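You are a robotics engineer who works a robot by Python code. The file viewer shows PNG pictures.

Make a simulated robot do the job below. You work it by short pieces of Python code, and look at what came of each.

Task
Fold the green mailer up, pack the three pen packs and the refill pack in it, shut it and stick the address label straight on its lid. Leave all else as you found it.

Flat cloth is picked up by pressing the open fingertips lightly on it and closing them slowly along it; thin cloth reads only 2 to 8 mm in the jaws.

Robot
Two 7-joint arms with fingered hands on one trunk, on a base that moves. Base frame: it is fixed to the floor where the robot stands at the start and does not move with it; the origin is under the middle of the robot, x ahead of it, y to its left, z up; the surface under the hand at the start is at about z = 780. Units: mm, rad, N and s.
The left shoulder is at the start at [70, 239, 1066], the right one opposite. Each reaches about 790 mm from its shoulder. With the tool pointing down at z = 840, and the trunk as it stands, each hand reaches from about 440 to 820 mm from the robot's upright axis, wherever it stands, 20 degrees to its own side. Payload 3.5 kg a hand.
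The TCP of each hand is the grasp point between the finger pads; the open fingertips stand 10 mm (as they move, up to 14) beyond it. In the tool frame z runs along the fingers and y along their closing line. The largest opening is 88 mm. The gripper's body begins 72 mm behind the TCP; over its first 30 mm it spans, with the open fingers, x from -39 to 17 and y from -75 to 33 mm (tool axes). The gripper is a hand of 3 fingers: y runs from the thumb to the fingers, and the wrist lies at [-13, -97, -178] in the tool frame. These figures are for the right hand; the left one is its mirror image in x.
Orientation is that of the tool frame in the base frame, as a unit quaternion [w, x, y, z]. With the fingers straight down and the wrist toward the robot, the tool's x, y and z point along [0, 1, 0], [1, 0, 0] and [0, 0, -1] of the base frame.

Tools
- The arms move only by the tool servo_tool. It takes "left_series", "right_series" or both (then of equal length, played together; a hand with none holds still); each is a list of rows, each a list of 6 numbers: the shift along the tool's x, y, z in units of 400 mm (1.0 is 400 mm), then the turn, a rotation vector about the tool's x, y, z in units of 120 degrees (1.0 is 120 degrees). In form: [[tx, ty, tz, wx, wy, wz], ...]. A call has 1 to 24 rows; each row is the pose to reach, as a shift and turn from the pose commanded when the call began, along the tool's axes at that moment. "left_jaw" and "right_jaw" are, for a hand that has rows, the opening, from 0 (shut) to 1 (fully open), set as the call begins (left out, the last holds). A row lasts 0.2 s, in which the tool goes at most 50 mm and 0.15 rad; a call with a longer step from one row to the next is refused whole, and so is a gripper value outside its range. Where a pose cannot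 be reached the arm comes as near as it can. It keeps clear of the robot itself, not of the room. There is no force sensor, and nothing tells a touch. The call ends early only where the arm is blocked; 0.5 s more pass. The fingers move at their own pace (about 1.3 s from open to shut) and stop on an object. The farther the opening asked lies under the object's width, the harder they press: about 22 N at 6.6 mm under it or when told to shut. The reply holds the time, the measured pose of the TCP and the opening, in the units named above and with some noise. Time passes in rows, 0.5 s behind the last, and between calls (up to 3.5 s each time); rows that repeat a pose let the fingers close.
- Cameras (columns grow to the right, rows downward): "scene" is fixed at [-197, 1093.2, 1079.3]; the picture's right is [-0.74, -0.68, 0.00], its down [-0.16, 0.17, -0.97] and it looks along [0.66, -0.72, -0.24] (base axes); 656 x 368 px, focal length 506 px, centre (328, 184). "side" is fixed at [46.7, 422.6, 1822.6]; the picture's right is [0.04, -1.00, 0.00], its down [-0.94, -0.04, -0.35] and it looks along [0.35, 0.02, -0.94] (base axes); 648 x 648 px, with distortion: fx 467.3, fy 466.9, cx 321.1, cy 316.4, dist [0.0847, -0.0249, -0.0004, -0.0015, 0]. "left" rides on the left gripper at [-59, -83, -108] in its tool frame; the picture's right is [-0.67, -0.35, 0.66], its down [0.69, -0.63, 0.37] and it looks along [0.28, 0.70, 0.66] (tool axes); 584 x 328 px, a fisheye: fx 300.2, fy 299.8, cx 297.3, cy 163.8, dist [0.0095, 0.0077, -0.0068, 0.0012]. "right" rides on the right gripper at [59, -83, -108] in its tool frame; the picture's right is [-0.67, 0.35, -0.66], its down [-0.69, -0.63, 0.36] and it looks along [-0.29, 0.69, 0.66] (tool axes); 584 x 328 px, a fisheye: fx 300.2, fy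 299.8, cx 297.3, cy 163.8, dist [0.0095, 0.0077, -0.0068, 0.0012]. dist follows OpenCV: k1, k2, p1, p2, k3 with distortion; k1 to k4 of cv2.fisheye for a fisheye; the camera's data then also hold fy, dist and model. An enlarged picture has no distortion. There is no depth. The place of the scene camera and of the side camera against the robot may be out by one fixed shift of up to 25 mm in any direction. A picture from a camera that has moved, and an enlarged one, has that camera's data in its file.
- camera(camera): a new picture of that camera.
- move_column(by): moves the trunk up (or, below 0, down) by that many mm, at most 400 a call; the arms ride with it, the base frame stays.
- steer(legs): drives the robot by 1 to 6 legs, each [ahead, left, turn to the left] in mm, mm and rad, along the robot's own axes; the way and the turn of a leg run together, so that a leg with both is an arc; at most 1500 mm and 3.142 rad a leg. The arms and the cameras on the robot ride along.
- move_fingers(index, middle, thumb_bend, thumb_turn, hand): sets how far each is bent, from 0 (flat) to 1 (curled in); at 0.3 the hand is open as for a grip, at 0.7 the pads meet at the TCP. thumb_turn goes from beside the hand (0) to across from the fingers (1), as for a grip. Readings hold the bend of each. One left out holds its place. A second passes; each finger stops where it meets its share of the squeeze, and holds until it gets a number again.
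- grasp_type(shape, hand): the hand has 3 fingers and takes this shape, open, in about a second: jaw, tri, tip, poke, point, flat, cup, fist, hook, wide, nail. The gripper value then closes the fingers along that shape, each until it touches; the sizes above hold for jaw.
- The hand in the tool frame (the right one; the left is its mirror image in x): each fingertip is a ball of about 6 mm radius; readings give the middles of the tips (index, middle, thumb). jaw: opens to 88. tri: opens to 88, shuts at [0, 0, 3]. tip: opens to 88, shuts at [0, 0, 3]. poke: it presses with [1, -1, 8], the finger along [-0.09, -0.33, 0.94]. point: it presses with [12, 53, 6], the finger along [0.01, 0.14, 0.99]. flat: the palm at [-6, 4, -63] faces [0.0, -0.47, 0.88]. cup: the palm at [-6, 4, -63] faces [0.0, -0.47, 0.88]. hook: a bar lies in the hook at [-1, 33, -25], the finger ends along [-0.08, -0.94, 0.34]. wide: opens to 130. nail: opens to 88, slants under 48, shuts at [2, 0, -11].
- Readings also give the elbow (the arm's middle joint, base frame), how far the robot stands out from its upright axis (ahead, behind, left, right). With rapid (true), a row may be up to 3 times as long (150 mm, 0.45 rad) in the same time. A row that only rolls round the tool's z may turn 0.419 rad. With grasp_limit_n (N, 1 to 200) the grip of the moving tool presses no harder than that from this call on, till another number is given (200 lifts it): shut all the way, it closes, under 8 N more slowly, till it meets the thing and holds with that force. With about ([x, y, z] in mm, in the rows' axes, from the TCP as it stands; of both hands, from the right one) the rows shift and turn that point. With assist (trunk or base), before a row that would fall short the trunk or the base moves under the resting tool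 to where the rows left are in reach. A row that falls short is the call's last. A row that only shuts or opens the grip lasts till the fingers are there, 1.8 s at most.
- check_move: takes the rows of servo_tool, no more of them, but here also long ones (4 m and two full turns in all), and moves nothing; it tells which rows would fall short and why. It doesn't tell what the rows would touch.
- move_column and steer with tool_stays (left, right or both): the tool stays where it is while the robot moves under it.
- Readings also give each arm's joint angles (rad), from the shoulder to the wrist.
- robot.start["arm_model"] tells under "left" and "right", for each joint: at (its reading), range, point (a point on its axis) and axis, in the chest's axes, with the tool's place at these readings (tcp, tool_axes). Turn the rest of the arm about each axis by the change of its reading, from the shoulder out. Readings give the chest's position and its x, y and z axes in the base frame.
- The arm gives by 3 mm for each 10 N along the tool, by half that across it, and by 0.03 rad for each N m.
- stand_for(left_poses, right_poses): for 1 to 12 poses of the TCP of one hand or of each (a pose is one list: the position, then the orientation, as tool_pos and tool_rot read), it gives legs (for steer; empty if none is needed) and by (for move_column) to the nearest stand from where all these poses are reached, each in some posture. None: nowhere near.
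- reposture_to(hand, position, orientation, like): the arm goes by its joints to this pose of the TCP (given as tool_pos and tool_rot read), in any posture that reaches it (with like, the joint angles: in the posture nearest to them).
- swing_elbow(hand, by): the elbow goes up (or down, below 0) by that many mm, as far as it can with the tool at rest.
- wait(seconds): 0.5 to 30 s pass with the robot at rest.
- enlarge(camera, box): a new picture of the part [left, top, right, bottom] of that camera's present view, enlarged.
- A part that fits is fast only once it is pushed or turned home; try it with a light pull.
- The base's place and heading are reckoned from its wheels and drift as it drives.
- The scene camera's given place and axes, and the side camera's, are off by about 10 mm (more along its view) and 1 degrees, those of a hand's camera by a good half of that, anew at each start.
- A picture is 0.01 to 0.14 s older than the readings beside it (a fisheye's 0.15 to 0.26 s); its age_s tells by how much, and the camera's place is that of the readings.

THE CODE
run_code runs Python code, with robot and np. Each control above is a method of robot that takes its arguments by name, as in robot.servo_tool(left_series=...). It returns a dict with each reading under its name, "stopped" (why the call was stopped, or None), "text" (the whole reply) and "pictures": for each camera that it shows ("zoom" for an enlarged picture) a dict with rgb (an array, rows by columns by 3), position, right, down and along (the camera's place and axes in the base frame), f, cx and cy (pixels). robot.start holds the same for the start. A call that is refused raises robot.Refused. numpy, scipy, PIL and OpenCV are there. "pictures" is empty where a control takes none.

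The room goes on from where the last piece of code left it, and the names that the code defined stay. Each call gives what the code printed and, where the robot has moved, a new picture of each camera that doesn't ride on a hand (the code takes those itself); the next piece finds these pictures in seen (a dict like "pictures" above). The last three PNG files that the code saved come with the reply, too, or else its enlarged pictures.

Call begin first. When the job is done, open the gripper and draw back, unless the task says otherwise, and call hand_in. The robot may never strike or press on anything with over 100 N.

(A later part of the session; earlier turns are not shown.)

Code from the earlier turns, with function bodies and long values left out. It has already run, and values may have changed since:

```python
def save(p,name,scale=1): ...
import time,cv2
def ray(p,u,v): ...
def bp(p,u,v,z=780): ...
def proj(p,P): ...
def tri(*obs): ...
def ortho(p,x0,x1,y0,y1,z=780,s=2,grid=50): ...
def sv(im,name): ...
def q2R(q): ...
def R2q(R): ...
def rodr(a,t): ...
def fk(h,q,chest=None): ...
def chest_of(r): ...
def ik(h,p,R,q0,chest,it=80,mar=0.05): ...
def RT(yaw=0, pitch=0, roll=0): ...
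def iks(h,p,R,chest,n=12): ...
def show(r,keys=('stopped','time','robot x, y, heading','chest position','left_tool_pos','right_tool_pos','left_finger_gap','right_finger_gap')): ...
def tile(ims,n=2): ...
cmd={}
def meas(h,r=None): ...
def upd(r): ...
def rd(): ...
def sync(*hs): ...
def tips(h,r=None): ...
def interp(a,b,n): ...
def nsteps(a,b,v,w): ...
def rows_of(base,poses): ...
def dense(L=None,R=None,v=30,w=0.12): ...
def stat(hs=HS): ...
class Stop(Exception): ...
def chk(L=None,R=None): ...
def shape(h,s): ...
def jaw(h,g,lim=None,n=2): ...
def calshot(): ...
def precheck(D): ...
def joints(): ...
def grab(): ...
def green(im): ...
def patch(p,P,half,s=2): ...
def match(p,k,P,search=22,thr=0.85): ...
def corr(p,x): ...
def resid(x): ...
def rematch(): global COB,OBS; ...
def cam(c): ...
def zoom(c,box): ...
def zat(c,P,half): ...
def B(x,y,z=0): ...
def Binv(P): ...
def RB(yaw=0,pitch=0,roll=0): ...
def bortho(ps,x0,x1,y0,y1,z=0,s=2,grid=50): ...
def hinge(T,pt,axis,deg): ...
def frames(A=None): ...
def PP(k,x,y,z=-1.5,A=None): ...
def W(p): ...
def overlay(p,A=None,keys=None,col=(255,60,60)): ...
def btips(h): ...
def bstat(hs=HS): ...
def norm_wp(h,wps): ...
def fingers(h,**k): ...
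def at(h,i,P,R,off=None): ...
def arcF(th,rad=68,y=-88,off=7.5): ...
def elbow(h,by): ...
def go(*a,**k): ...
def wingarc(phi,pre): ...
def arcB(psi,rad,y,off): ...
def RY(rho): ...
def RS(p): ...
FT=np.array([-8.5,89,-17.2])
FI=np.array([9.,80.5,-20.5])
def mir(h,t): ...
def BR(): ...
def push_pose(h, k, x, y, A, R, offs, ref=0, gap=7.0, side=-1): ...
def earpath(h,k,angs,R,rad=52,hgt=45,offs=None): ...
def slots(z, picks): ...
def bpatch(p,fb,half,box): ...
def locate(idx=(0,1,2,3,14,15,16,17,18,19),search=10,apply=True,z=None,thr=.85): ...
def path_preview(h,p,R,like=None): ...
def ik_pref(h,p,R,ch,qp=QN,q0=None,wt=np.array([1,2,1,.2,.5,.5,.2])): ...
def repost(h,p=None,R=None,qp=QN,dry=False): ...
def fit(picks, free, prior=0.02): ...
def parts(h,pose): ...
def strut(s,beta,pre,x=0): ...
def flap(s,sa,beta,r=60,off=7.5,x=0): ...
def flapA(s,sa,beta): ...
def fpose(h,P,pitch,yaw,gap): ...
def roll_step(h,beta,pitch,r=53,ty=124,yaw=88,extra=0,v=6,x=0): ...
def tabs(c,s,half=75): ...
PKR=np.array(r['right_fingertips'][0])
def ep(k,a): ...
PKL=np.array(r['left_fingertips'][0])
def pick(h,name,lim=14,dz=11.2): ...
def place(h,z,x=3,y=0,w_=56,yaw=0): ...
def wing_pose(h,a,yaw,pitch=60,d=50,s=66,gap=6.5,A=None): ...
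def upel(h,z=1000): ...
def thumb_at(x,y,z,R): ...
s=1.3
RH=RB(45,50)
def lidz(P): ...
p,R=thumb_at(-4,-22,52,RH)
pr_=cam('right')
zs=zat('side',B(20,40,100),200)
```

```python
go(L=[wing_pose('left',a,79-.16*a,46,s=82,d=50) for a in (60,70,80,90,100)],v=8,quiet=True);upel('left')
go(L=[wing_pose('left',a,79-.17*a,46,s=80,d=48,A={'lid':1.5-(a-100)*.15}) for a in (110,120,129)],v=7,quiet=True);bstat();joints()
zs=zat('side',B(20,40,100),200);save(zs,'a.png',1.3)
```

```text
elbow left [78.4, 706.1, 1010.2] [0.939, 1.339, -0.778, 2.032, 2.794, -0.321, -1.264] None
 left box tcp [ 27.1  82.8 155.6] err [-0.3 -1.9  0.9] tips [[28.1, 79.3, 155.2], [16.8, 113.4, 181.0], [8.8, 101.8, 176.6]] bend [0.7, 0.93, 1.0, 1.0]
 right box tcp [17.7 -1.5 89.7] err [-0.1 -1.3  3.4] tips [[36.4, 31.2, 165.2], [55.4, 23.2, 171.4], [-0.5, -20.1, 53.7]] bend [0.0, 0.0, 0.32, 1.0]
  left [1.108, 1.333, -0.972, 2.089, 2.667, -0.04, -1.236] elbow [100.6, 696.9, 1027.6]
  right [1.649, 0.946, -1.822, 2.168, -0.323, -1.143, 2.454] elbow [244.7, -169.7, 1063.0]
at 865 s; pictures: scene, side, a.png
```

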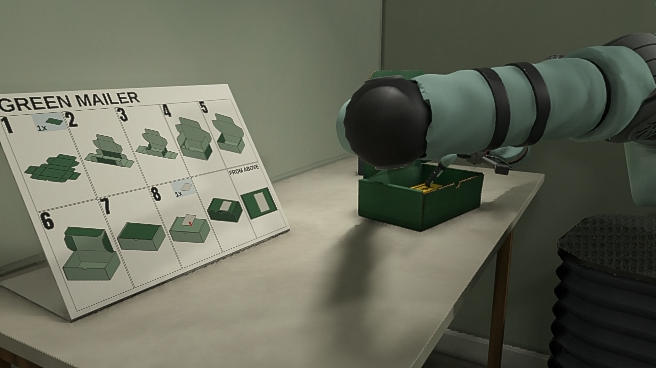

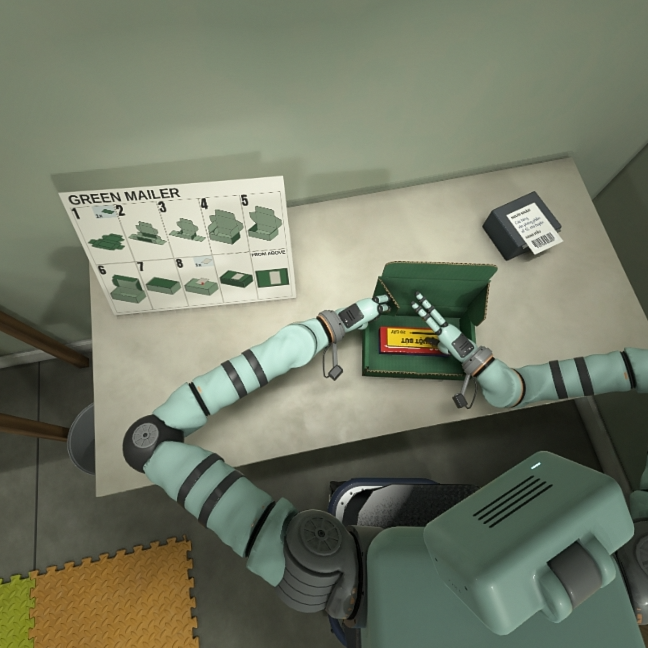

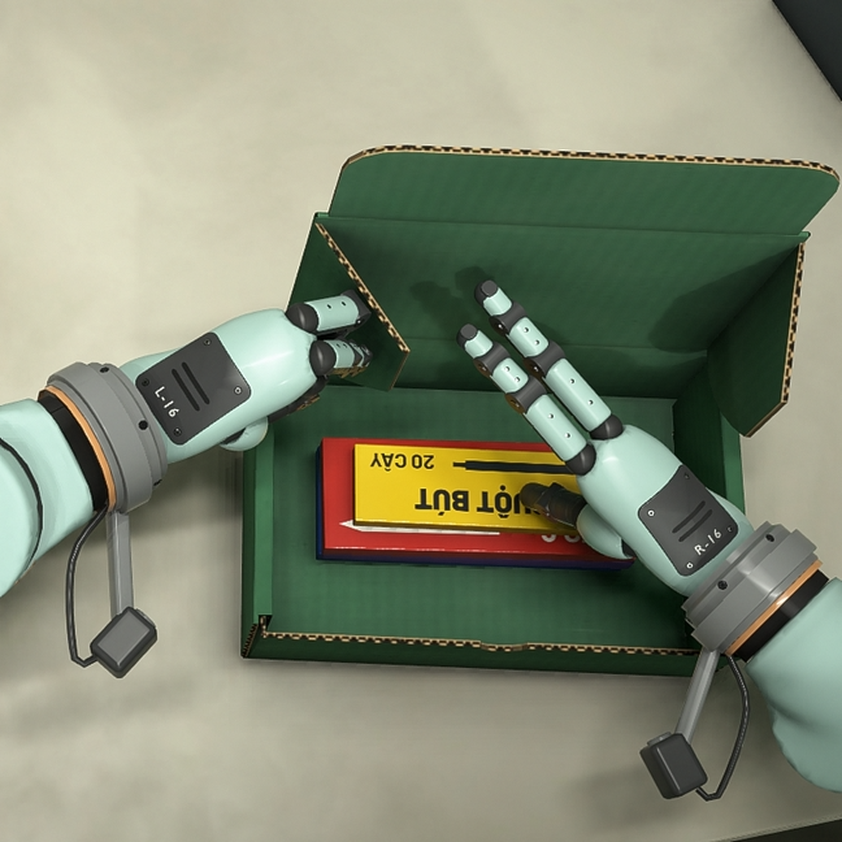

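```python
fit([(zs,'lid',293.8,105,318/s,214/s),(zs,'lid',293.8,-105,808/s,234/s),(zs,'wl',263.5,170,407/s,352/s),(zs,'wl',212.5,170,391/s,389/s),(zs,'wr',263.5,-170,784/s,404/s),(zs,'wr',212.5,-170,748/s,435/s)],['lid','wl','wr'])
go(L=[wing_pose('left',a,62,46,s=80,d=50) for a in (115,100,85,70)],v=7,quiet=True);upel('left');joints()
zs=zat('side',B(20,40,100),200);save(zs,'a.png',1.3)
```

```text
{'lid': np.float64(-3.2), 'wl': np.float64(132.0), 'wr': np.float64(94.3)} res [-1.3  1.  -0.3  0.2  0.1 -0.7 -0.4  0.4  0.1 -1.6 -0.1  1.4]
 elbow left [68.8, 708.1, 1008.7] [0.894, 1.353, -0.714, 1.97, 2.848, -0.401, -1.269] None
  left [0.894, 1.353, -0.714, 1.97, 2.848, -0.401, -1.269] elbow [68.8, 708.1, 1008.7]
  right [1.651, 0.948, -1.82, 2.169, -0.321, -1.143, 2.454] elbow [247.8, -169.0, 1059.9]
at 868 s; pictures: scene, side, a.png
```

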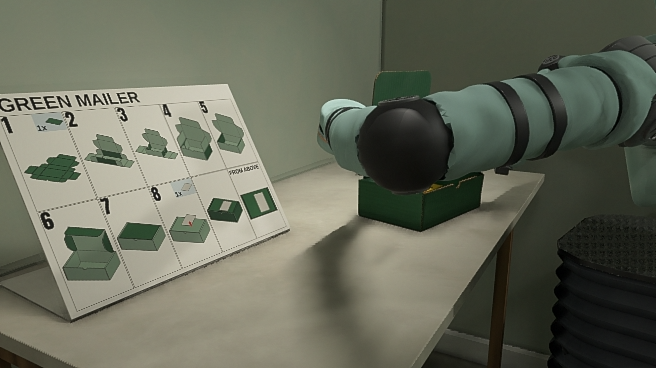

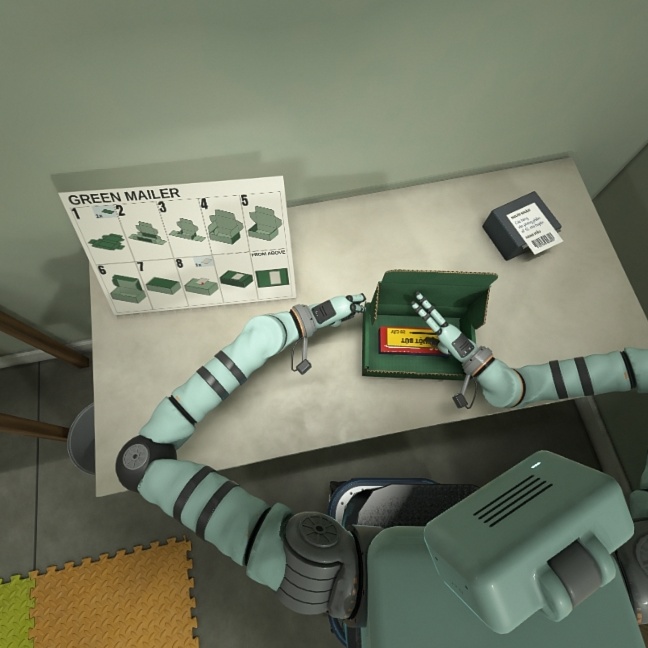

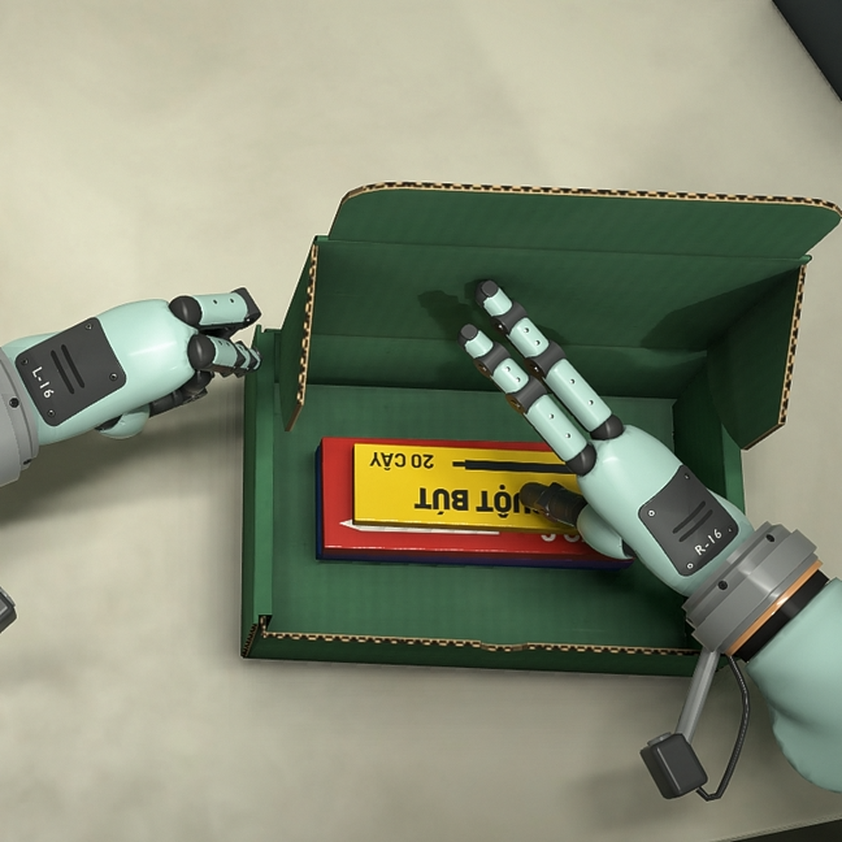

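```python
fit([(zs,'lid',293.8,105,317/s,237/s),(zs,'lid',293.8,-105,809/s,257/s),(zs,'wl',263.5,170,301/s,403/s),(zs,'wl',212.5,170,290/s,430/s),(zs,'wr',263.5,-170,782/s,425/s),(zs,'wr',212.5,-170,746/s,447/s)],['lid','wl','wr'])
def tuck_pose(h,a,yaw,pitch=46,d=52,y=60,gap=6.5,A=None):
    return push_pose(h,'tuck',293.8+d,y,{**(A or {}),'tuck':a},RB(yaw,pitch),[PKL if h=='left' else PKR],gap=gap)
p0=tuck_pose('left',0,-80,46,gap=24);print(Binv(p0[0]))
go(L=[(B(40,165,200),RB(-66,44))],v=20,quiet=True);upel('left')
go(L=[(B(72,150,270),RB(-76,44))],v=20,quiet=True);upel('left');joints()
go(L=[p0],v=18,quiet=True);upel('left');joints()
zs=zat('side',B(40,40,180),200);save(zs,'a.png',1.3)
pl=cam('left');save(pl,'b.png',1.5)
```

```text
{'lid': np.float64(0.8), 'wl': np.float64(88.3), 'wr': np.float64(94.1)} res [-0.9  0.4  0.  -0.3  0.2  0.  -0.2  1.2  0.2 -1.7 -0.2  1.4]
[ 83.4  63.4 272.8]
  left [1.187, 1.148, -0.508, 1.536, 2.768, -1.138, -0.679] elbow [140.5, 664.5, 1017.5]
  right [1.649, 0.946, -1.822, 2.169, -0.323, -1.145, 2.454] elbow [247.8, -169.0, 1059.9]
 elbow left [177.1, 632.7, 1040.1] [1.407, 1.059, -0.806, 1.508, 2.847, -0.942, -0.836] None
  left [1.407, 1.059, -0.806, 1.508, 2.847, -0.942, -0.836] elbow [177.1, 632.7, 1040.1]
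  right [1.648, 0.946, -1.822, 2.168, -0.325, -1.145, 2.456] elbow [245.0, -171.7, 1060.3]
at 873 s; pictures: scene, side, a.png, b.png
```

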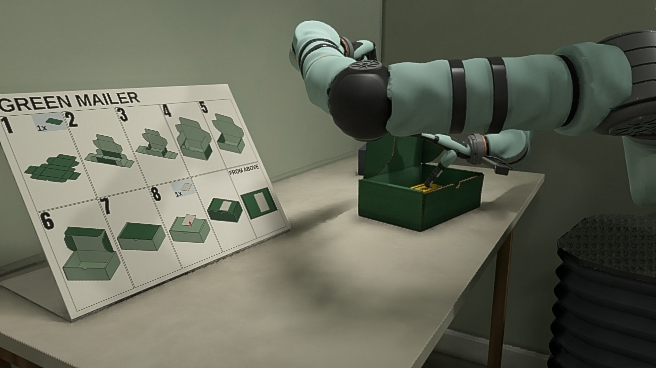

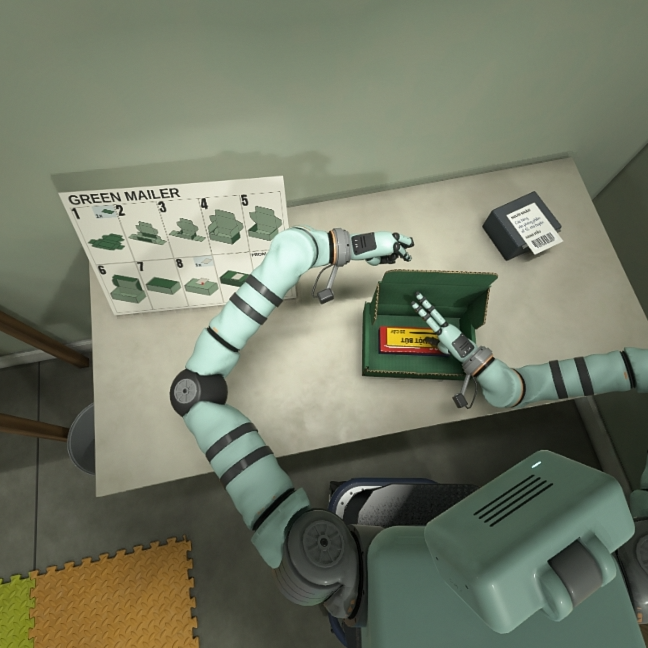

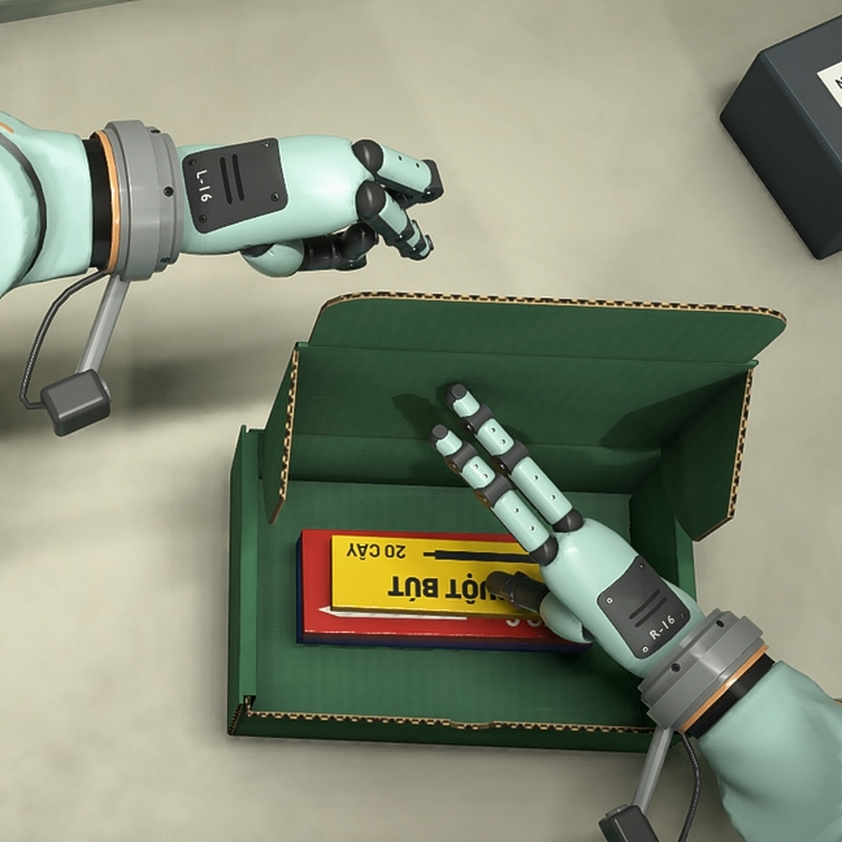

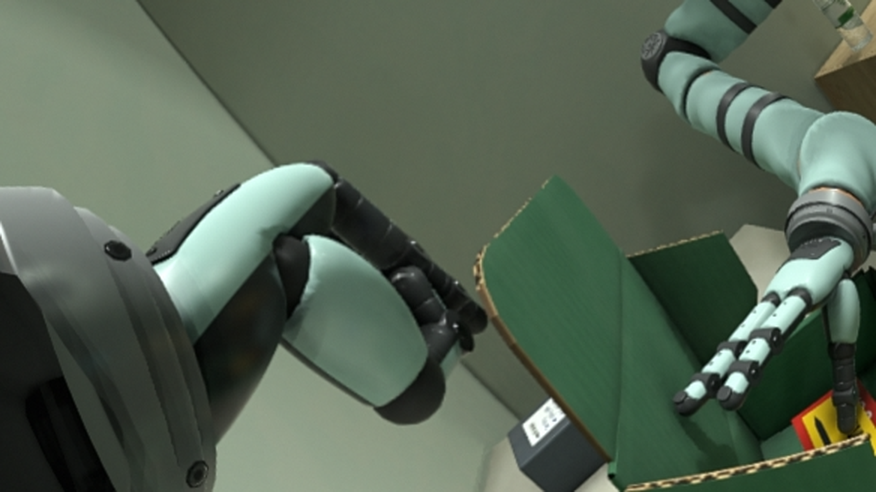

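```python
go(L=[tuck_pose('left',a,-80+.08*a,44,d=54,y=55,A={'lid':1+min(a,25)*.12}) for a in (0,10,20,30,40)],v=7,quiet=True);upel('left');bstat();joints()
zs=zat('side',B(40,40,180),200);save(zs,'a.png',1.3)
pl=cam('left');save(pl,'b.png',1.5)
pr_=cam('right');save(pr_,'c.png',1.5)
```

```text
left box tcp [ 21.1  56.2 262. ] err [ 1.9 -2.2  1. ] tips [[19.8, 53.1, 259.8], [22.9, 86.4, 287.5], [10.1, 80.0, 286.3]] bend [0.71, 0.93, 1.0, 1.0]
 right box tcp [15.6 -1.5 87.7] err [-2.2 -1.3  1.4] tips [[32.9, 31.8, 163.3], [52.2, 25.8, 166.4], [-0.5, -19.5, 52.4]] bend [0.0, 0.0, 0.32, 1.0]
  left [1.204, 1.136, -0.613, 1.859, 2.51, -0.785, -0.576] elbow [145.9, 664.0, 1019.9]
  right [1.642, 0.942, -1.827, 2.166, -0.344, -1.145, 2.454] elbow [245.7, -172.5, 1056.0]
at 876 s; pictures: scene, side, a.png, b.png, c.png
```

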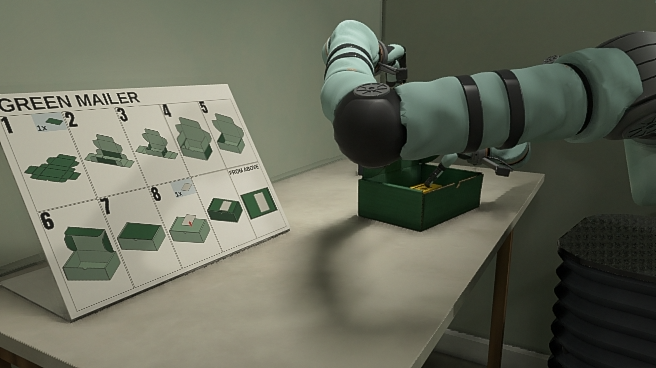

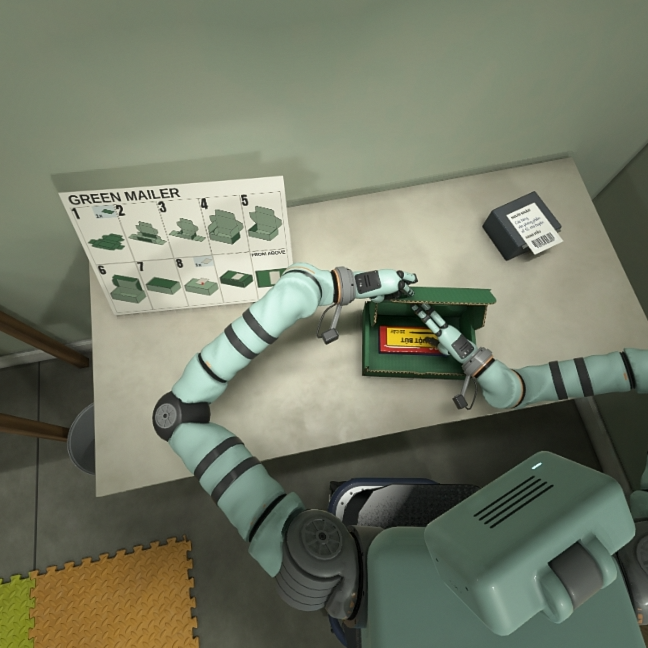

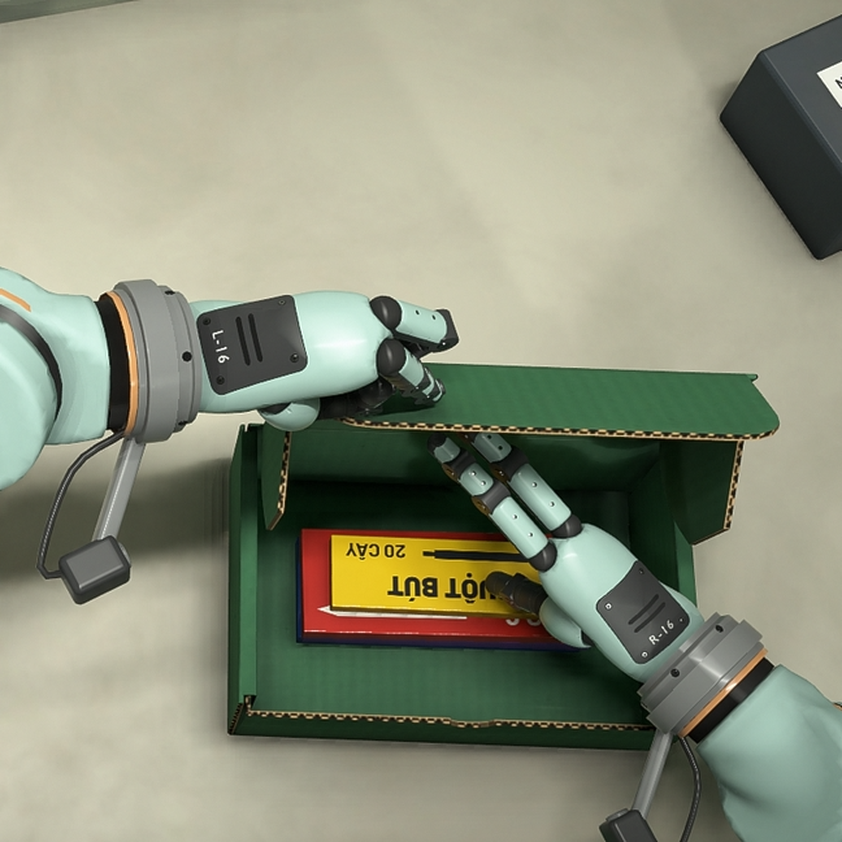

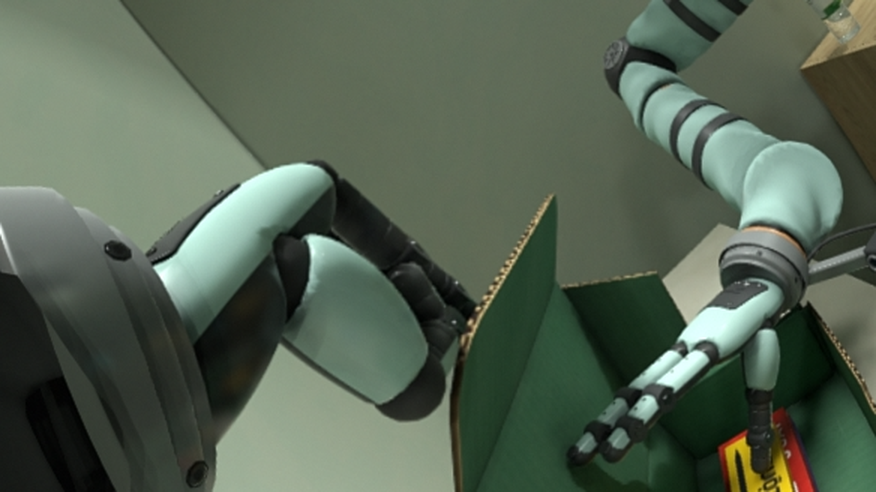

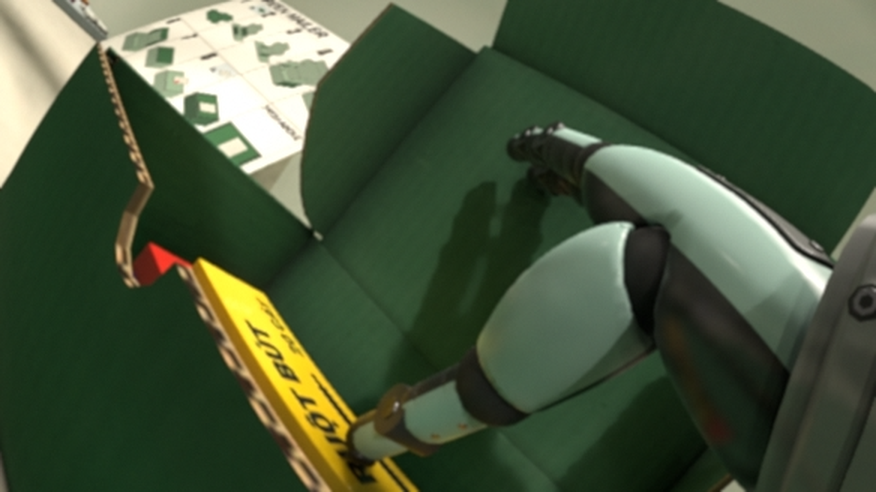

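```python
go(R=cmd['right'][0]+[0,0,-1.5],quiet=True)
go(L=[tuck_pose('left',a,-80+.12*a,42,d=52,y=55,A={'lid':4}) for a in (50,60,70,80)],v=7,quiet=True);upel('left');bstat()
z1=zat('side',B(40,40,180),200)
go(L=[tuck_pose('left',a,-70,40,d=50,y=55,A={'lid':3.5}) for a in (90,100,108)],v=6,quiet=True);bstat();joints()
zs=zat('side',B(40,40,180),200);save(zs,'a.png',1.3)
pl=cam('left');save(pl,'b.png',1.5)
pr_=cam('right');save(pr_,'c.png',1.5)
```

```text
left box tcp [  1.8  55.9 230.8] err [ 0.4 -2.6  1.7] tips [[0.9, 52.0, 230.6], [0.3, 85.3, 257.2], [-11.3, 77.0, 254.5]] bend [0.7, 0.93, 1.0, 1.0]
 right box tcp [15.4 -1.1 87.7] err [-2.4 -0.9  2.9] tips [[32.6, 32.1, 163.4], [52.3, 24.4, 167.1], [-0.7, -19.1, 52.3]] bend [0.0, 0.0, 0.32, 1.0]
 left box tcp [  5.4  55.4 207.4] err [-0.  -3.1  2.2] tips [[4.5, 52.5, 204.7], [4.0, 83.9, 234.7], [-7.6, 75.7, 231.9]] bend [0.71, 0.93, 1.0, 1.0]
 right box tcp [16.9 -2.  88.4] err [-0.9 -1.8  3.6] tips [[35.1, 30.9, 164.0], [53.7, 22.9, 173.8], [0.0, -18.5, 53.4]] bend [0.0, 0.0, 0.32, 1.0]
  left [1.145, 1.23, -0.733, 2.032, 2.227, -0.527, -0.471] elbow [121.6, 681.0, 1022.0]
  right [1.642, 0.941, -1.824, 2.162, -0.333, -1.143, 2.454] elbow [243.6, -169.1, 1058.8]
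at 880 s; pictures: scene, side, a.png, b.png, c.png
```

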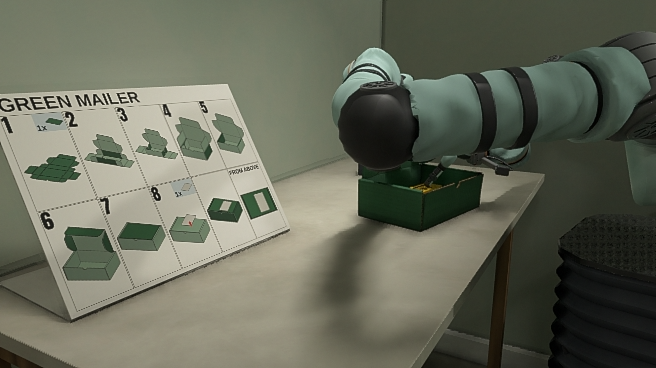

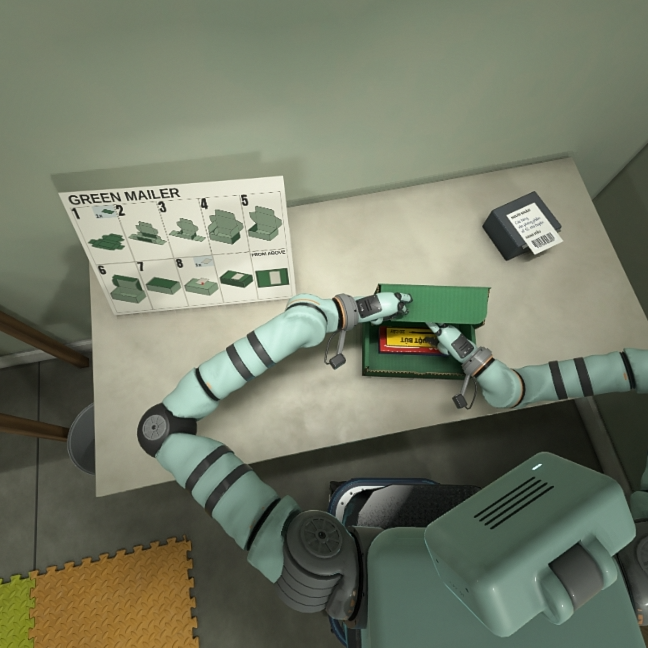

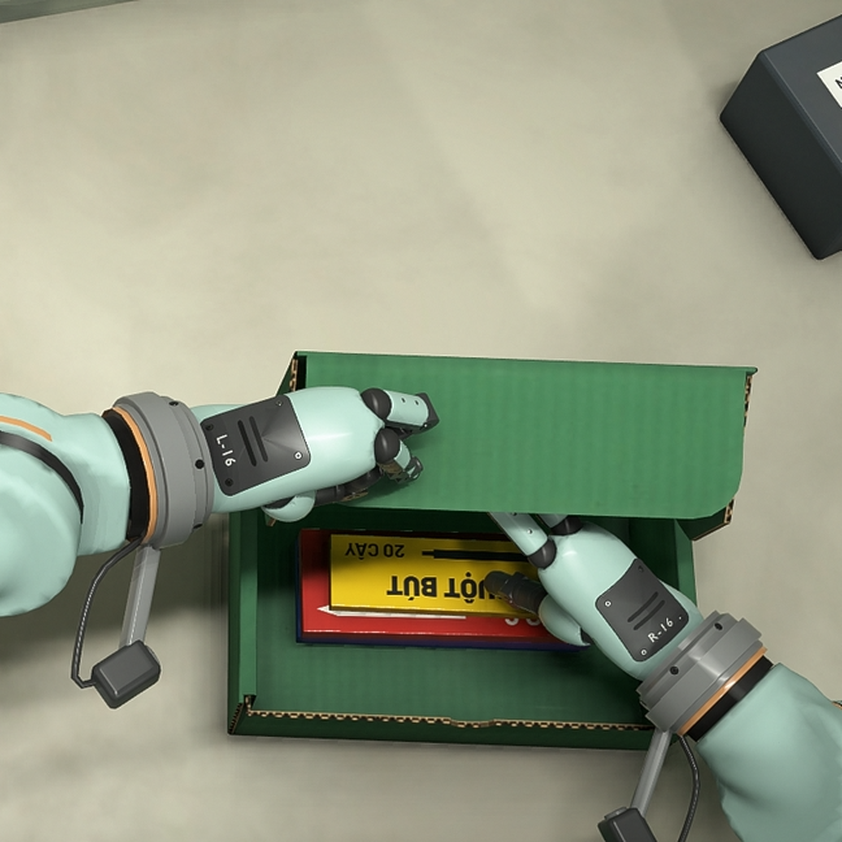

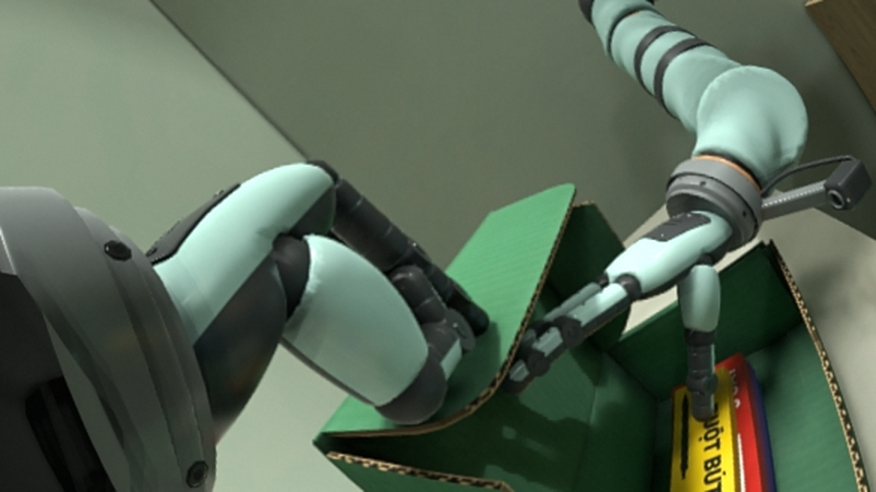

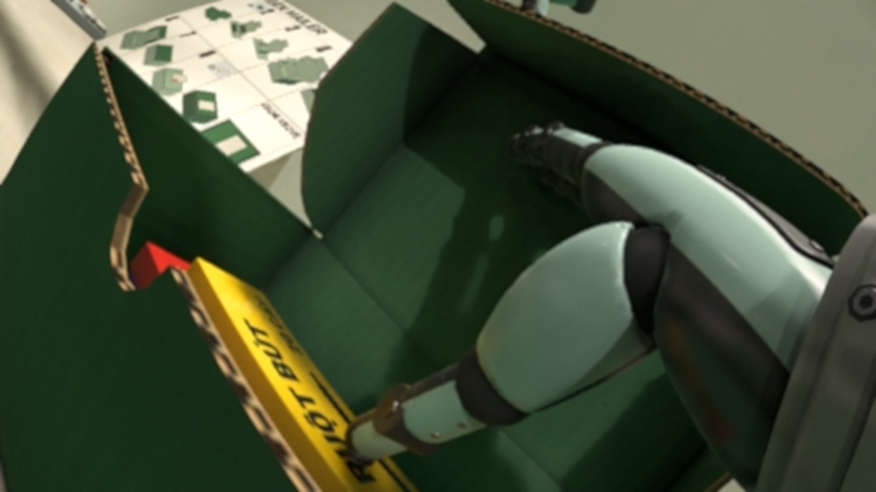

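```python
go(L=[tuck_pose('left',a,-72,41,d=52,y=55,A={'lid':2}) for a in (95,80,65,52)],v=8,quiet=True)
go(L=[cmd['left'][0]+BR()@np.array([45,25,15])],v=15,quiet=True);upel('left')
go(R=[cmd['right'][0]+BR()@np.array([-6,-4,14])],v=7,quiet=True)
go(R=[cmd['right'][0]+BR()@np.array([-18,-12,6])],v=10,quiet=True)
shape('right','poke');rd();bstat(['right'])
go(R=[(B(-35,-40,120),RB(45,45)),(B(-55,-110,125),RB(55,42)),(B(-25,-165,125),RB(65,42))],v=20,quiet=True);upel('right');joints()
zs=zat('side',B(20,0,120),200);save(zs,'a.png',1.3)
pr_=cam('right');save(pr_,'c.png',1.5)
```

```text
right box tcp [ -4.1 -16.8 104.8] err [ 2.1 -0.6  0. ] tips [[-3.3, -13.3, 102.9], [-20.9, -45.1, 127.6], [-26.7, -31.6, 126.3]] bend [0.71, 0.93, 1.0, 0.99]
  left [1.285, 1.14, -0.648, 1.716, 2.491, -0.848, -0.52] elbow [153.6, 661.2, 1034.7]
  right [0.724, 1.527, -0.714, 2.215, -0.19, 0.222, 1.428] elbow [75.9, -320.1, 1039.0]
at 892 s; pictures: scene, side, a.png, c.png
```

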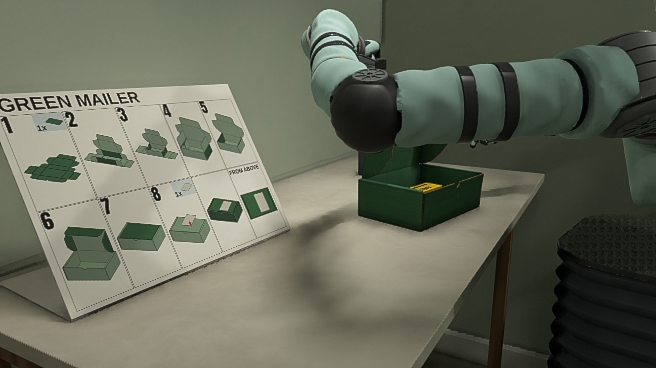

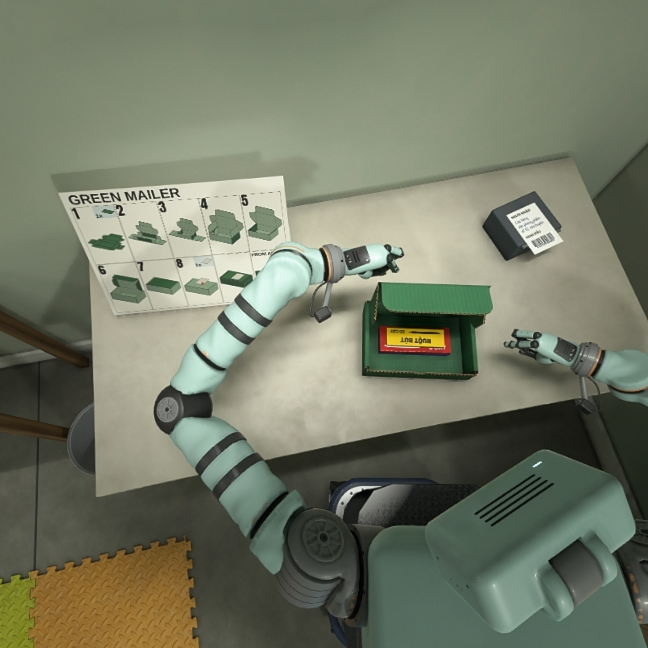

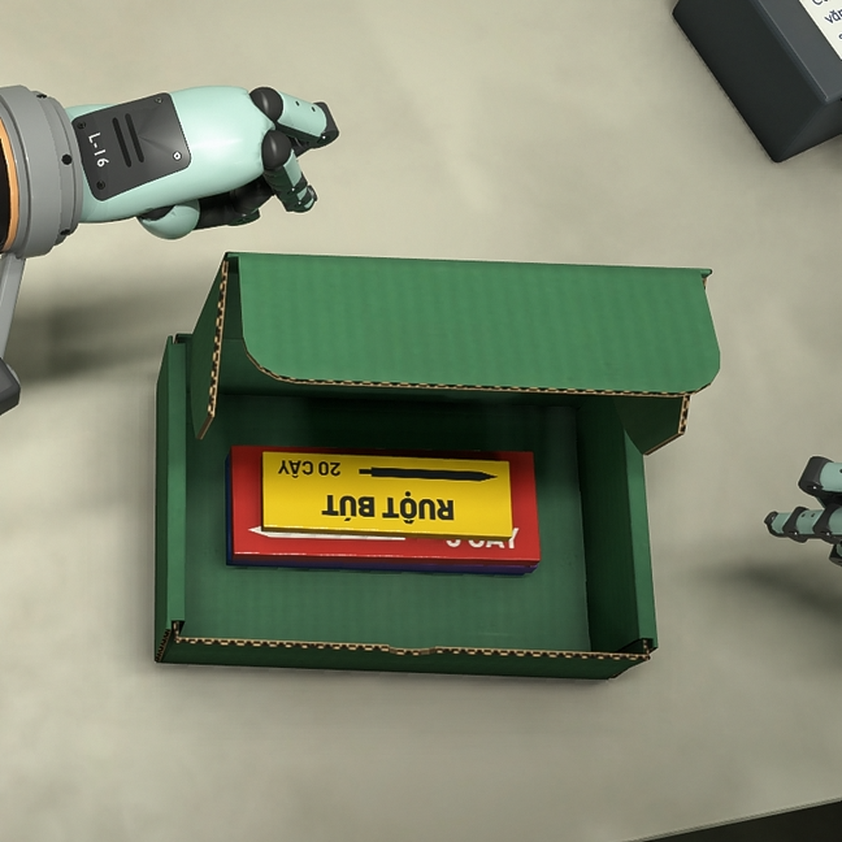

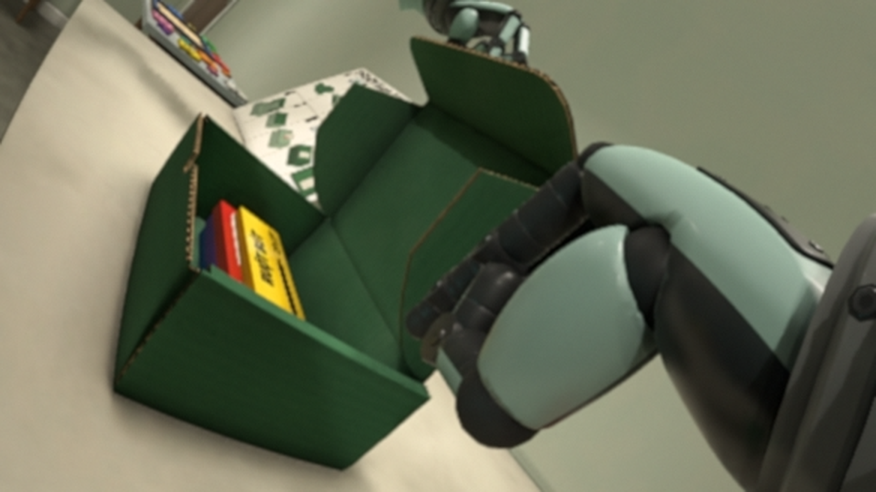

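```python
s=1.3
fit([(zs,'f',-149.3,112.7,176/s,638/s),(zs,'f',-149.3,-112.7,648/s,657/s),(zs,'floor',-74.3,117.5,157/s,660/s),(zs,'floor',-74.3,-117.5,612/s,677/s),
 (zs,'lid',293.8,105,227/s,254/s),(zs,'lid',293.8,-105,711/s,270/s),(zs,'wl',263.5,170,211/s,415/s),(zs,'wl',212.5,170,199/s,437/s),(zs,'wr',263.5,-170,683/s,433/s),(zs,'wr',212.5,-170,646/s,453/s),
 (zs,'tuck',362.3,75,295/s,381/s),(zs,'tuck',362.3,-75,672/s,394/s),
 (pr_,'floor',74.3,-117,344/1.5,468/1.5),(pr_,'floor',-74.3,-117,115/1.5,387/1.5),(pr_,'b',149.3,105,331/1.5,218/1.5),(pr_,'wr',263.5,-170,480/1.5,169/1.5),(pr_,'wl',263.5,170,354/1.5,84/1.5)],['X','Y','A','lid','b','wl','wr','f','tuck'])
for uv in [(638,641),(657,648),(169,621),(184,621),(176,342),(190,343)]:
    print(uv,Binv(bp(zs,uv[0]/s,uv[1]/s,782.3+76.5)))
P=Binv(bp(pr_,428/1.5,394/1.5,782.3+76));print(P)
sv(cv2.resize(overlay(pr_,keys=['sr','pr','lid','tuck','wr','wl','f']),None,fx=1.5,fy=1.5),'b.png')
```

```text
{'X': np.float64(358.6), 'Y': np.float64(229.1), 'A': np.float64(0.4), 'lid': np.float64(6.9), 'b': np.float64(89.8), 'wl': np.float64(88.2), 'wr': np.float64(93.8), 'f': np.float64(85.9), 'tuck': np.float64(64.7)} res [-0.5  0.3 -0.5 -0.2 -2.2  0.5 -0.5  0.9 -1.2  0.7 -1.2  1.2 -0.4  0.4 -0.1  1.2 -0.9 -0.1 -0.4  1.3  3.2 -0.3 -2.7 -0.3 -0.   2.4 -0.3  3.  -1.3  3.7  1.8
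  1.3  1.7 -0.6]
(638, 641) [ -72.9 -107.9   76.5]
(657, 648) [ -76.  -116.7   76.5]
(169, 621) [-71.9 115.9  76.5]
(184, 621) [-71.6 108.8  76.5]
(176, 342) [ 71.8 113.6  76.5]
(190, 343) [ 71.6 106.5  76.5]
[  69.5 -117.4   76. ]
at 892 s; pictures: b.png
```

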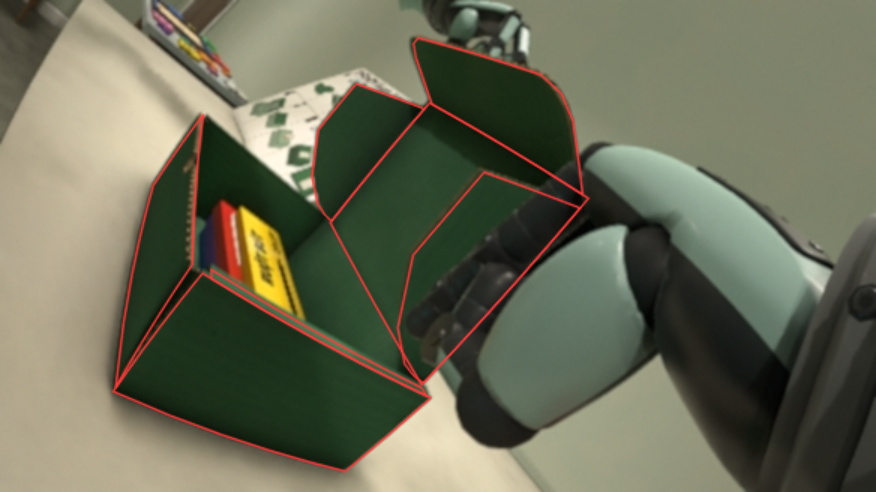

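```python
RHH=RB(68,46)
def tipR(x,y,z,R):return (B(x,y,z)-R@PKR,R)
go(R=[tipR(15,-135,100,RHH)],v=15,quiet=True);upel('right')
go(R=[tipR(15,-115.5,92,RHH)],v=8,quiet=True);bstat(['right'])
e=B(15,-114.8,92)-np.array(tips('right')[0]);e[2]=0;print(e)
p,R=tipR(15,-114.8,79,RHH)
go(R=[(p+e,R)],v=4,quiet=True);bstat(['right'])
def lid_pose(h,th,s,y,R,gap=6.5,b=92):
    return push_pose(h,'lid',149.3+s,y,{'b':b,'lid':th-b},R,[PKL if h=='left' else PKR],gap=gap)
p0=lid_pose('left',97,134,25,RB(-80,46,-22),gap=22,b=90);print(Binv(p0[0]))
go(L=[(p0[0]+[5,10,40],p0[1]),p0],v=15,quiet=True);upel('left');joints()
zs=zat('side',B(20,-20,120),200);save(zs,'a.png',1.3)
pr_=cam('right');save(pr_,'c.png',1.5)
pl=cam('left');save(pl,'b.png',1.5)
```

```text
elbow right [131.1, -294.8, 1045.8] [1.148, 1.412, -1.236, 2.007, 0.443, 0.387, 0.679] None
 right box tcp [  15.8 -118.9   91.8] err [ 0.1  0.2 -0.9] tips [[15.2, -115.9, 90.2], [12.4, -149.8, 117.1], [1.7, -141.6, 113.4]] bend [0.71, 0.93, 1.0, 1.0]
[-0.2  1.1  0. ]
 right box tcp [  15.2 -117.2   81.1] err [-0.3  0.   1.4] tips [[13.6, -114.2, 79.9], [11.8, -148.1, 106.4], [1.1, -139.9, 102.7]] bend [0.7, 0.93, 1.0, 1.0]
[ 83.3  28.5 210. ]
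 elbow left [195.7, 604.7, 997.4] [1.312, 0.894, -0.794, 1.415, 2.793, -0.97, -0.569] None
  left [1.312, 0.894, -0.794, 1.415, 2.793, -0.97, -0.569] elbow [195.7, 604.7, 997.4]
  right [1.101, 1.325, -1.201, 1.99, 0.459, 0.323, 0.644] elbow [142.3, -283.4, 1016.5]
at 900 s; pictures: scene, side, a.png, c.png, b.png
```

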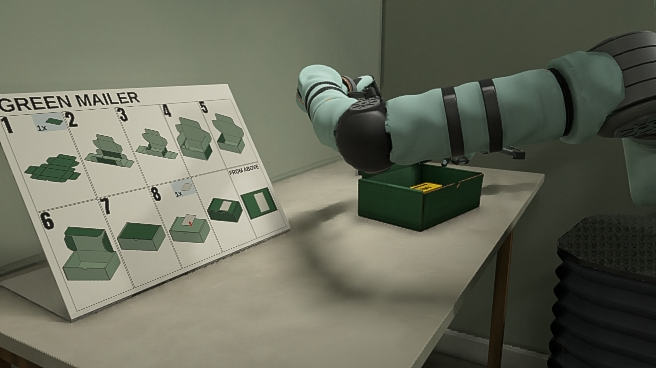

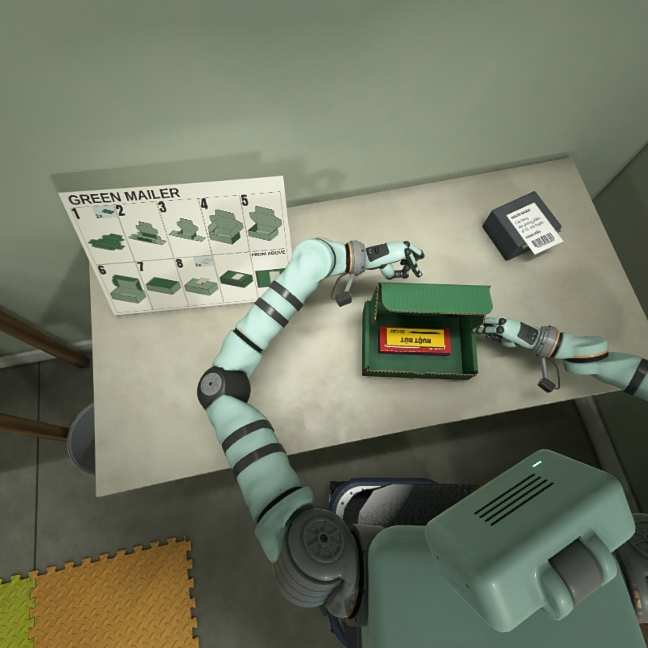

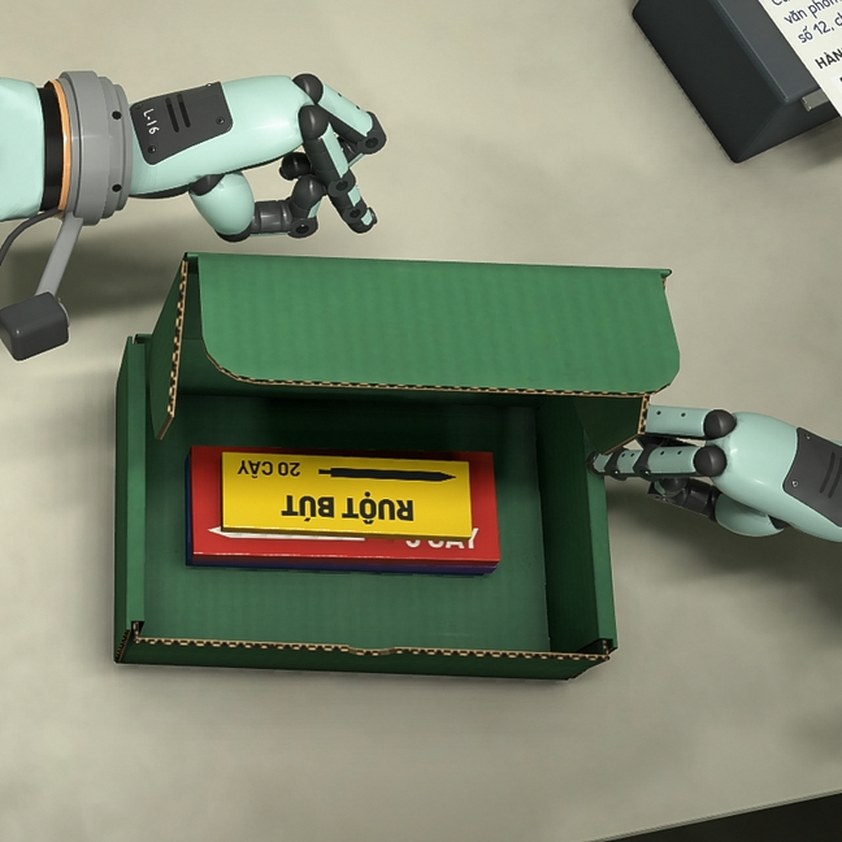

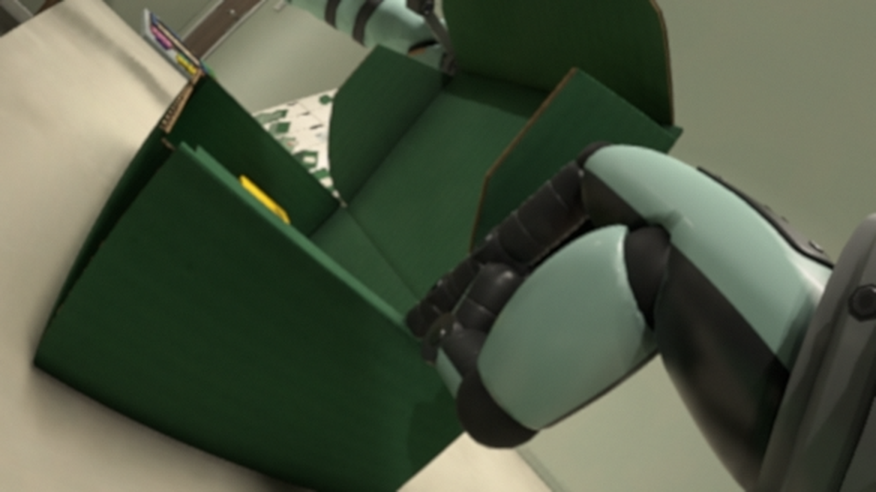

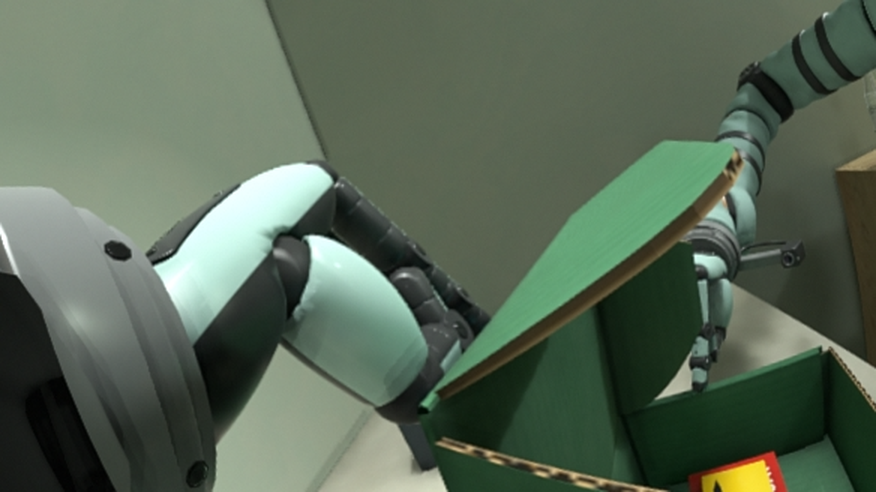

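```python
go(R=cmd['right'][0]+[0,-0.5,-2],quiet=True)
def RL(th): 
    u=np.clip((th-97)/45,0,1);return RB(-80+14*u,46-4*u,-22+18*u)
go(L=[lid_pose('left',th,133,25,RL(th),b=b) for th,b in ((97,90),(103,91),(109,92),(115,92),(121,92))],v=7,w=.06,quiet=True);upel('left');bstat();joints()
zs=zat('side',B(0,0,120),190);save(zs,'a.png',1.3)
pr_=cam('right');save(pr_,'c.png',1.5)
pl=cam('left');save(pl,'b.png',1.5)
```

```text
elbow left [144.2, 666.9, 1044.0] [1.344, 1.215, -1.056, 1.932, 2.801, -0.415, -0.894] None
 left box tcp [ 12.1  27.9 192.9] err [ 0.7 -0.7  0.1] tips [[8.7, 27.0, 191.6], [16.9, 59.6, 216.0], [4.6, 52.6, 217.2]] bend [0.72, 0.93, 1.0, 1.0]
 right box tcp [  16.1 -117.    80.1] err [0.6 0.7 2.4] tips [[14.8, -115.8, 77.7], [12.7, -148.1, 105.1], [2.0, -139.9, 101.4]] bend [0.71, 0.93, 1.0, 1.0]
  left [1.344, 1.215, -1.056, 1.932, 2.801, -0.415, -0.894] elbow [144.2, 666.9, 1044.0]
  right [1.094, 1.325, -1.197, 1.986, 0.457, 0.33, 0.641] elbow [144.2, -283.0, 1019.6]
at 905 s; pictures: scene, side, a.png, c.png, b.png
```

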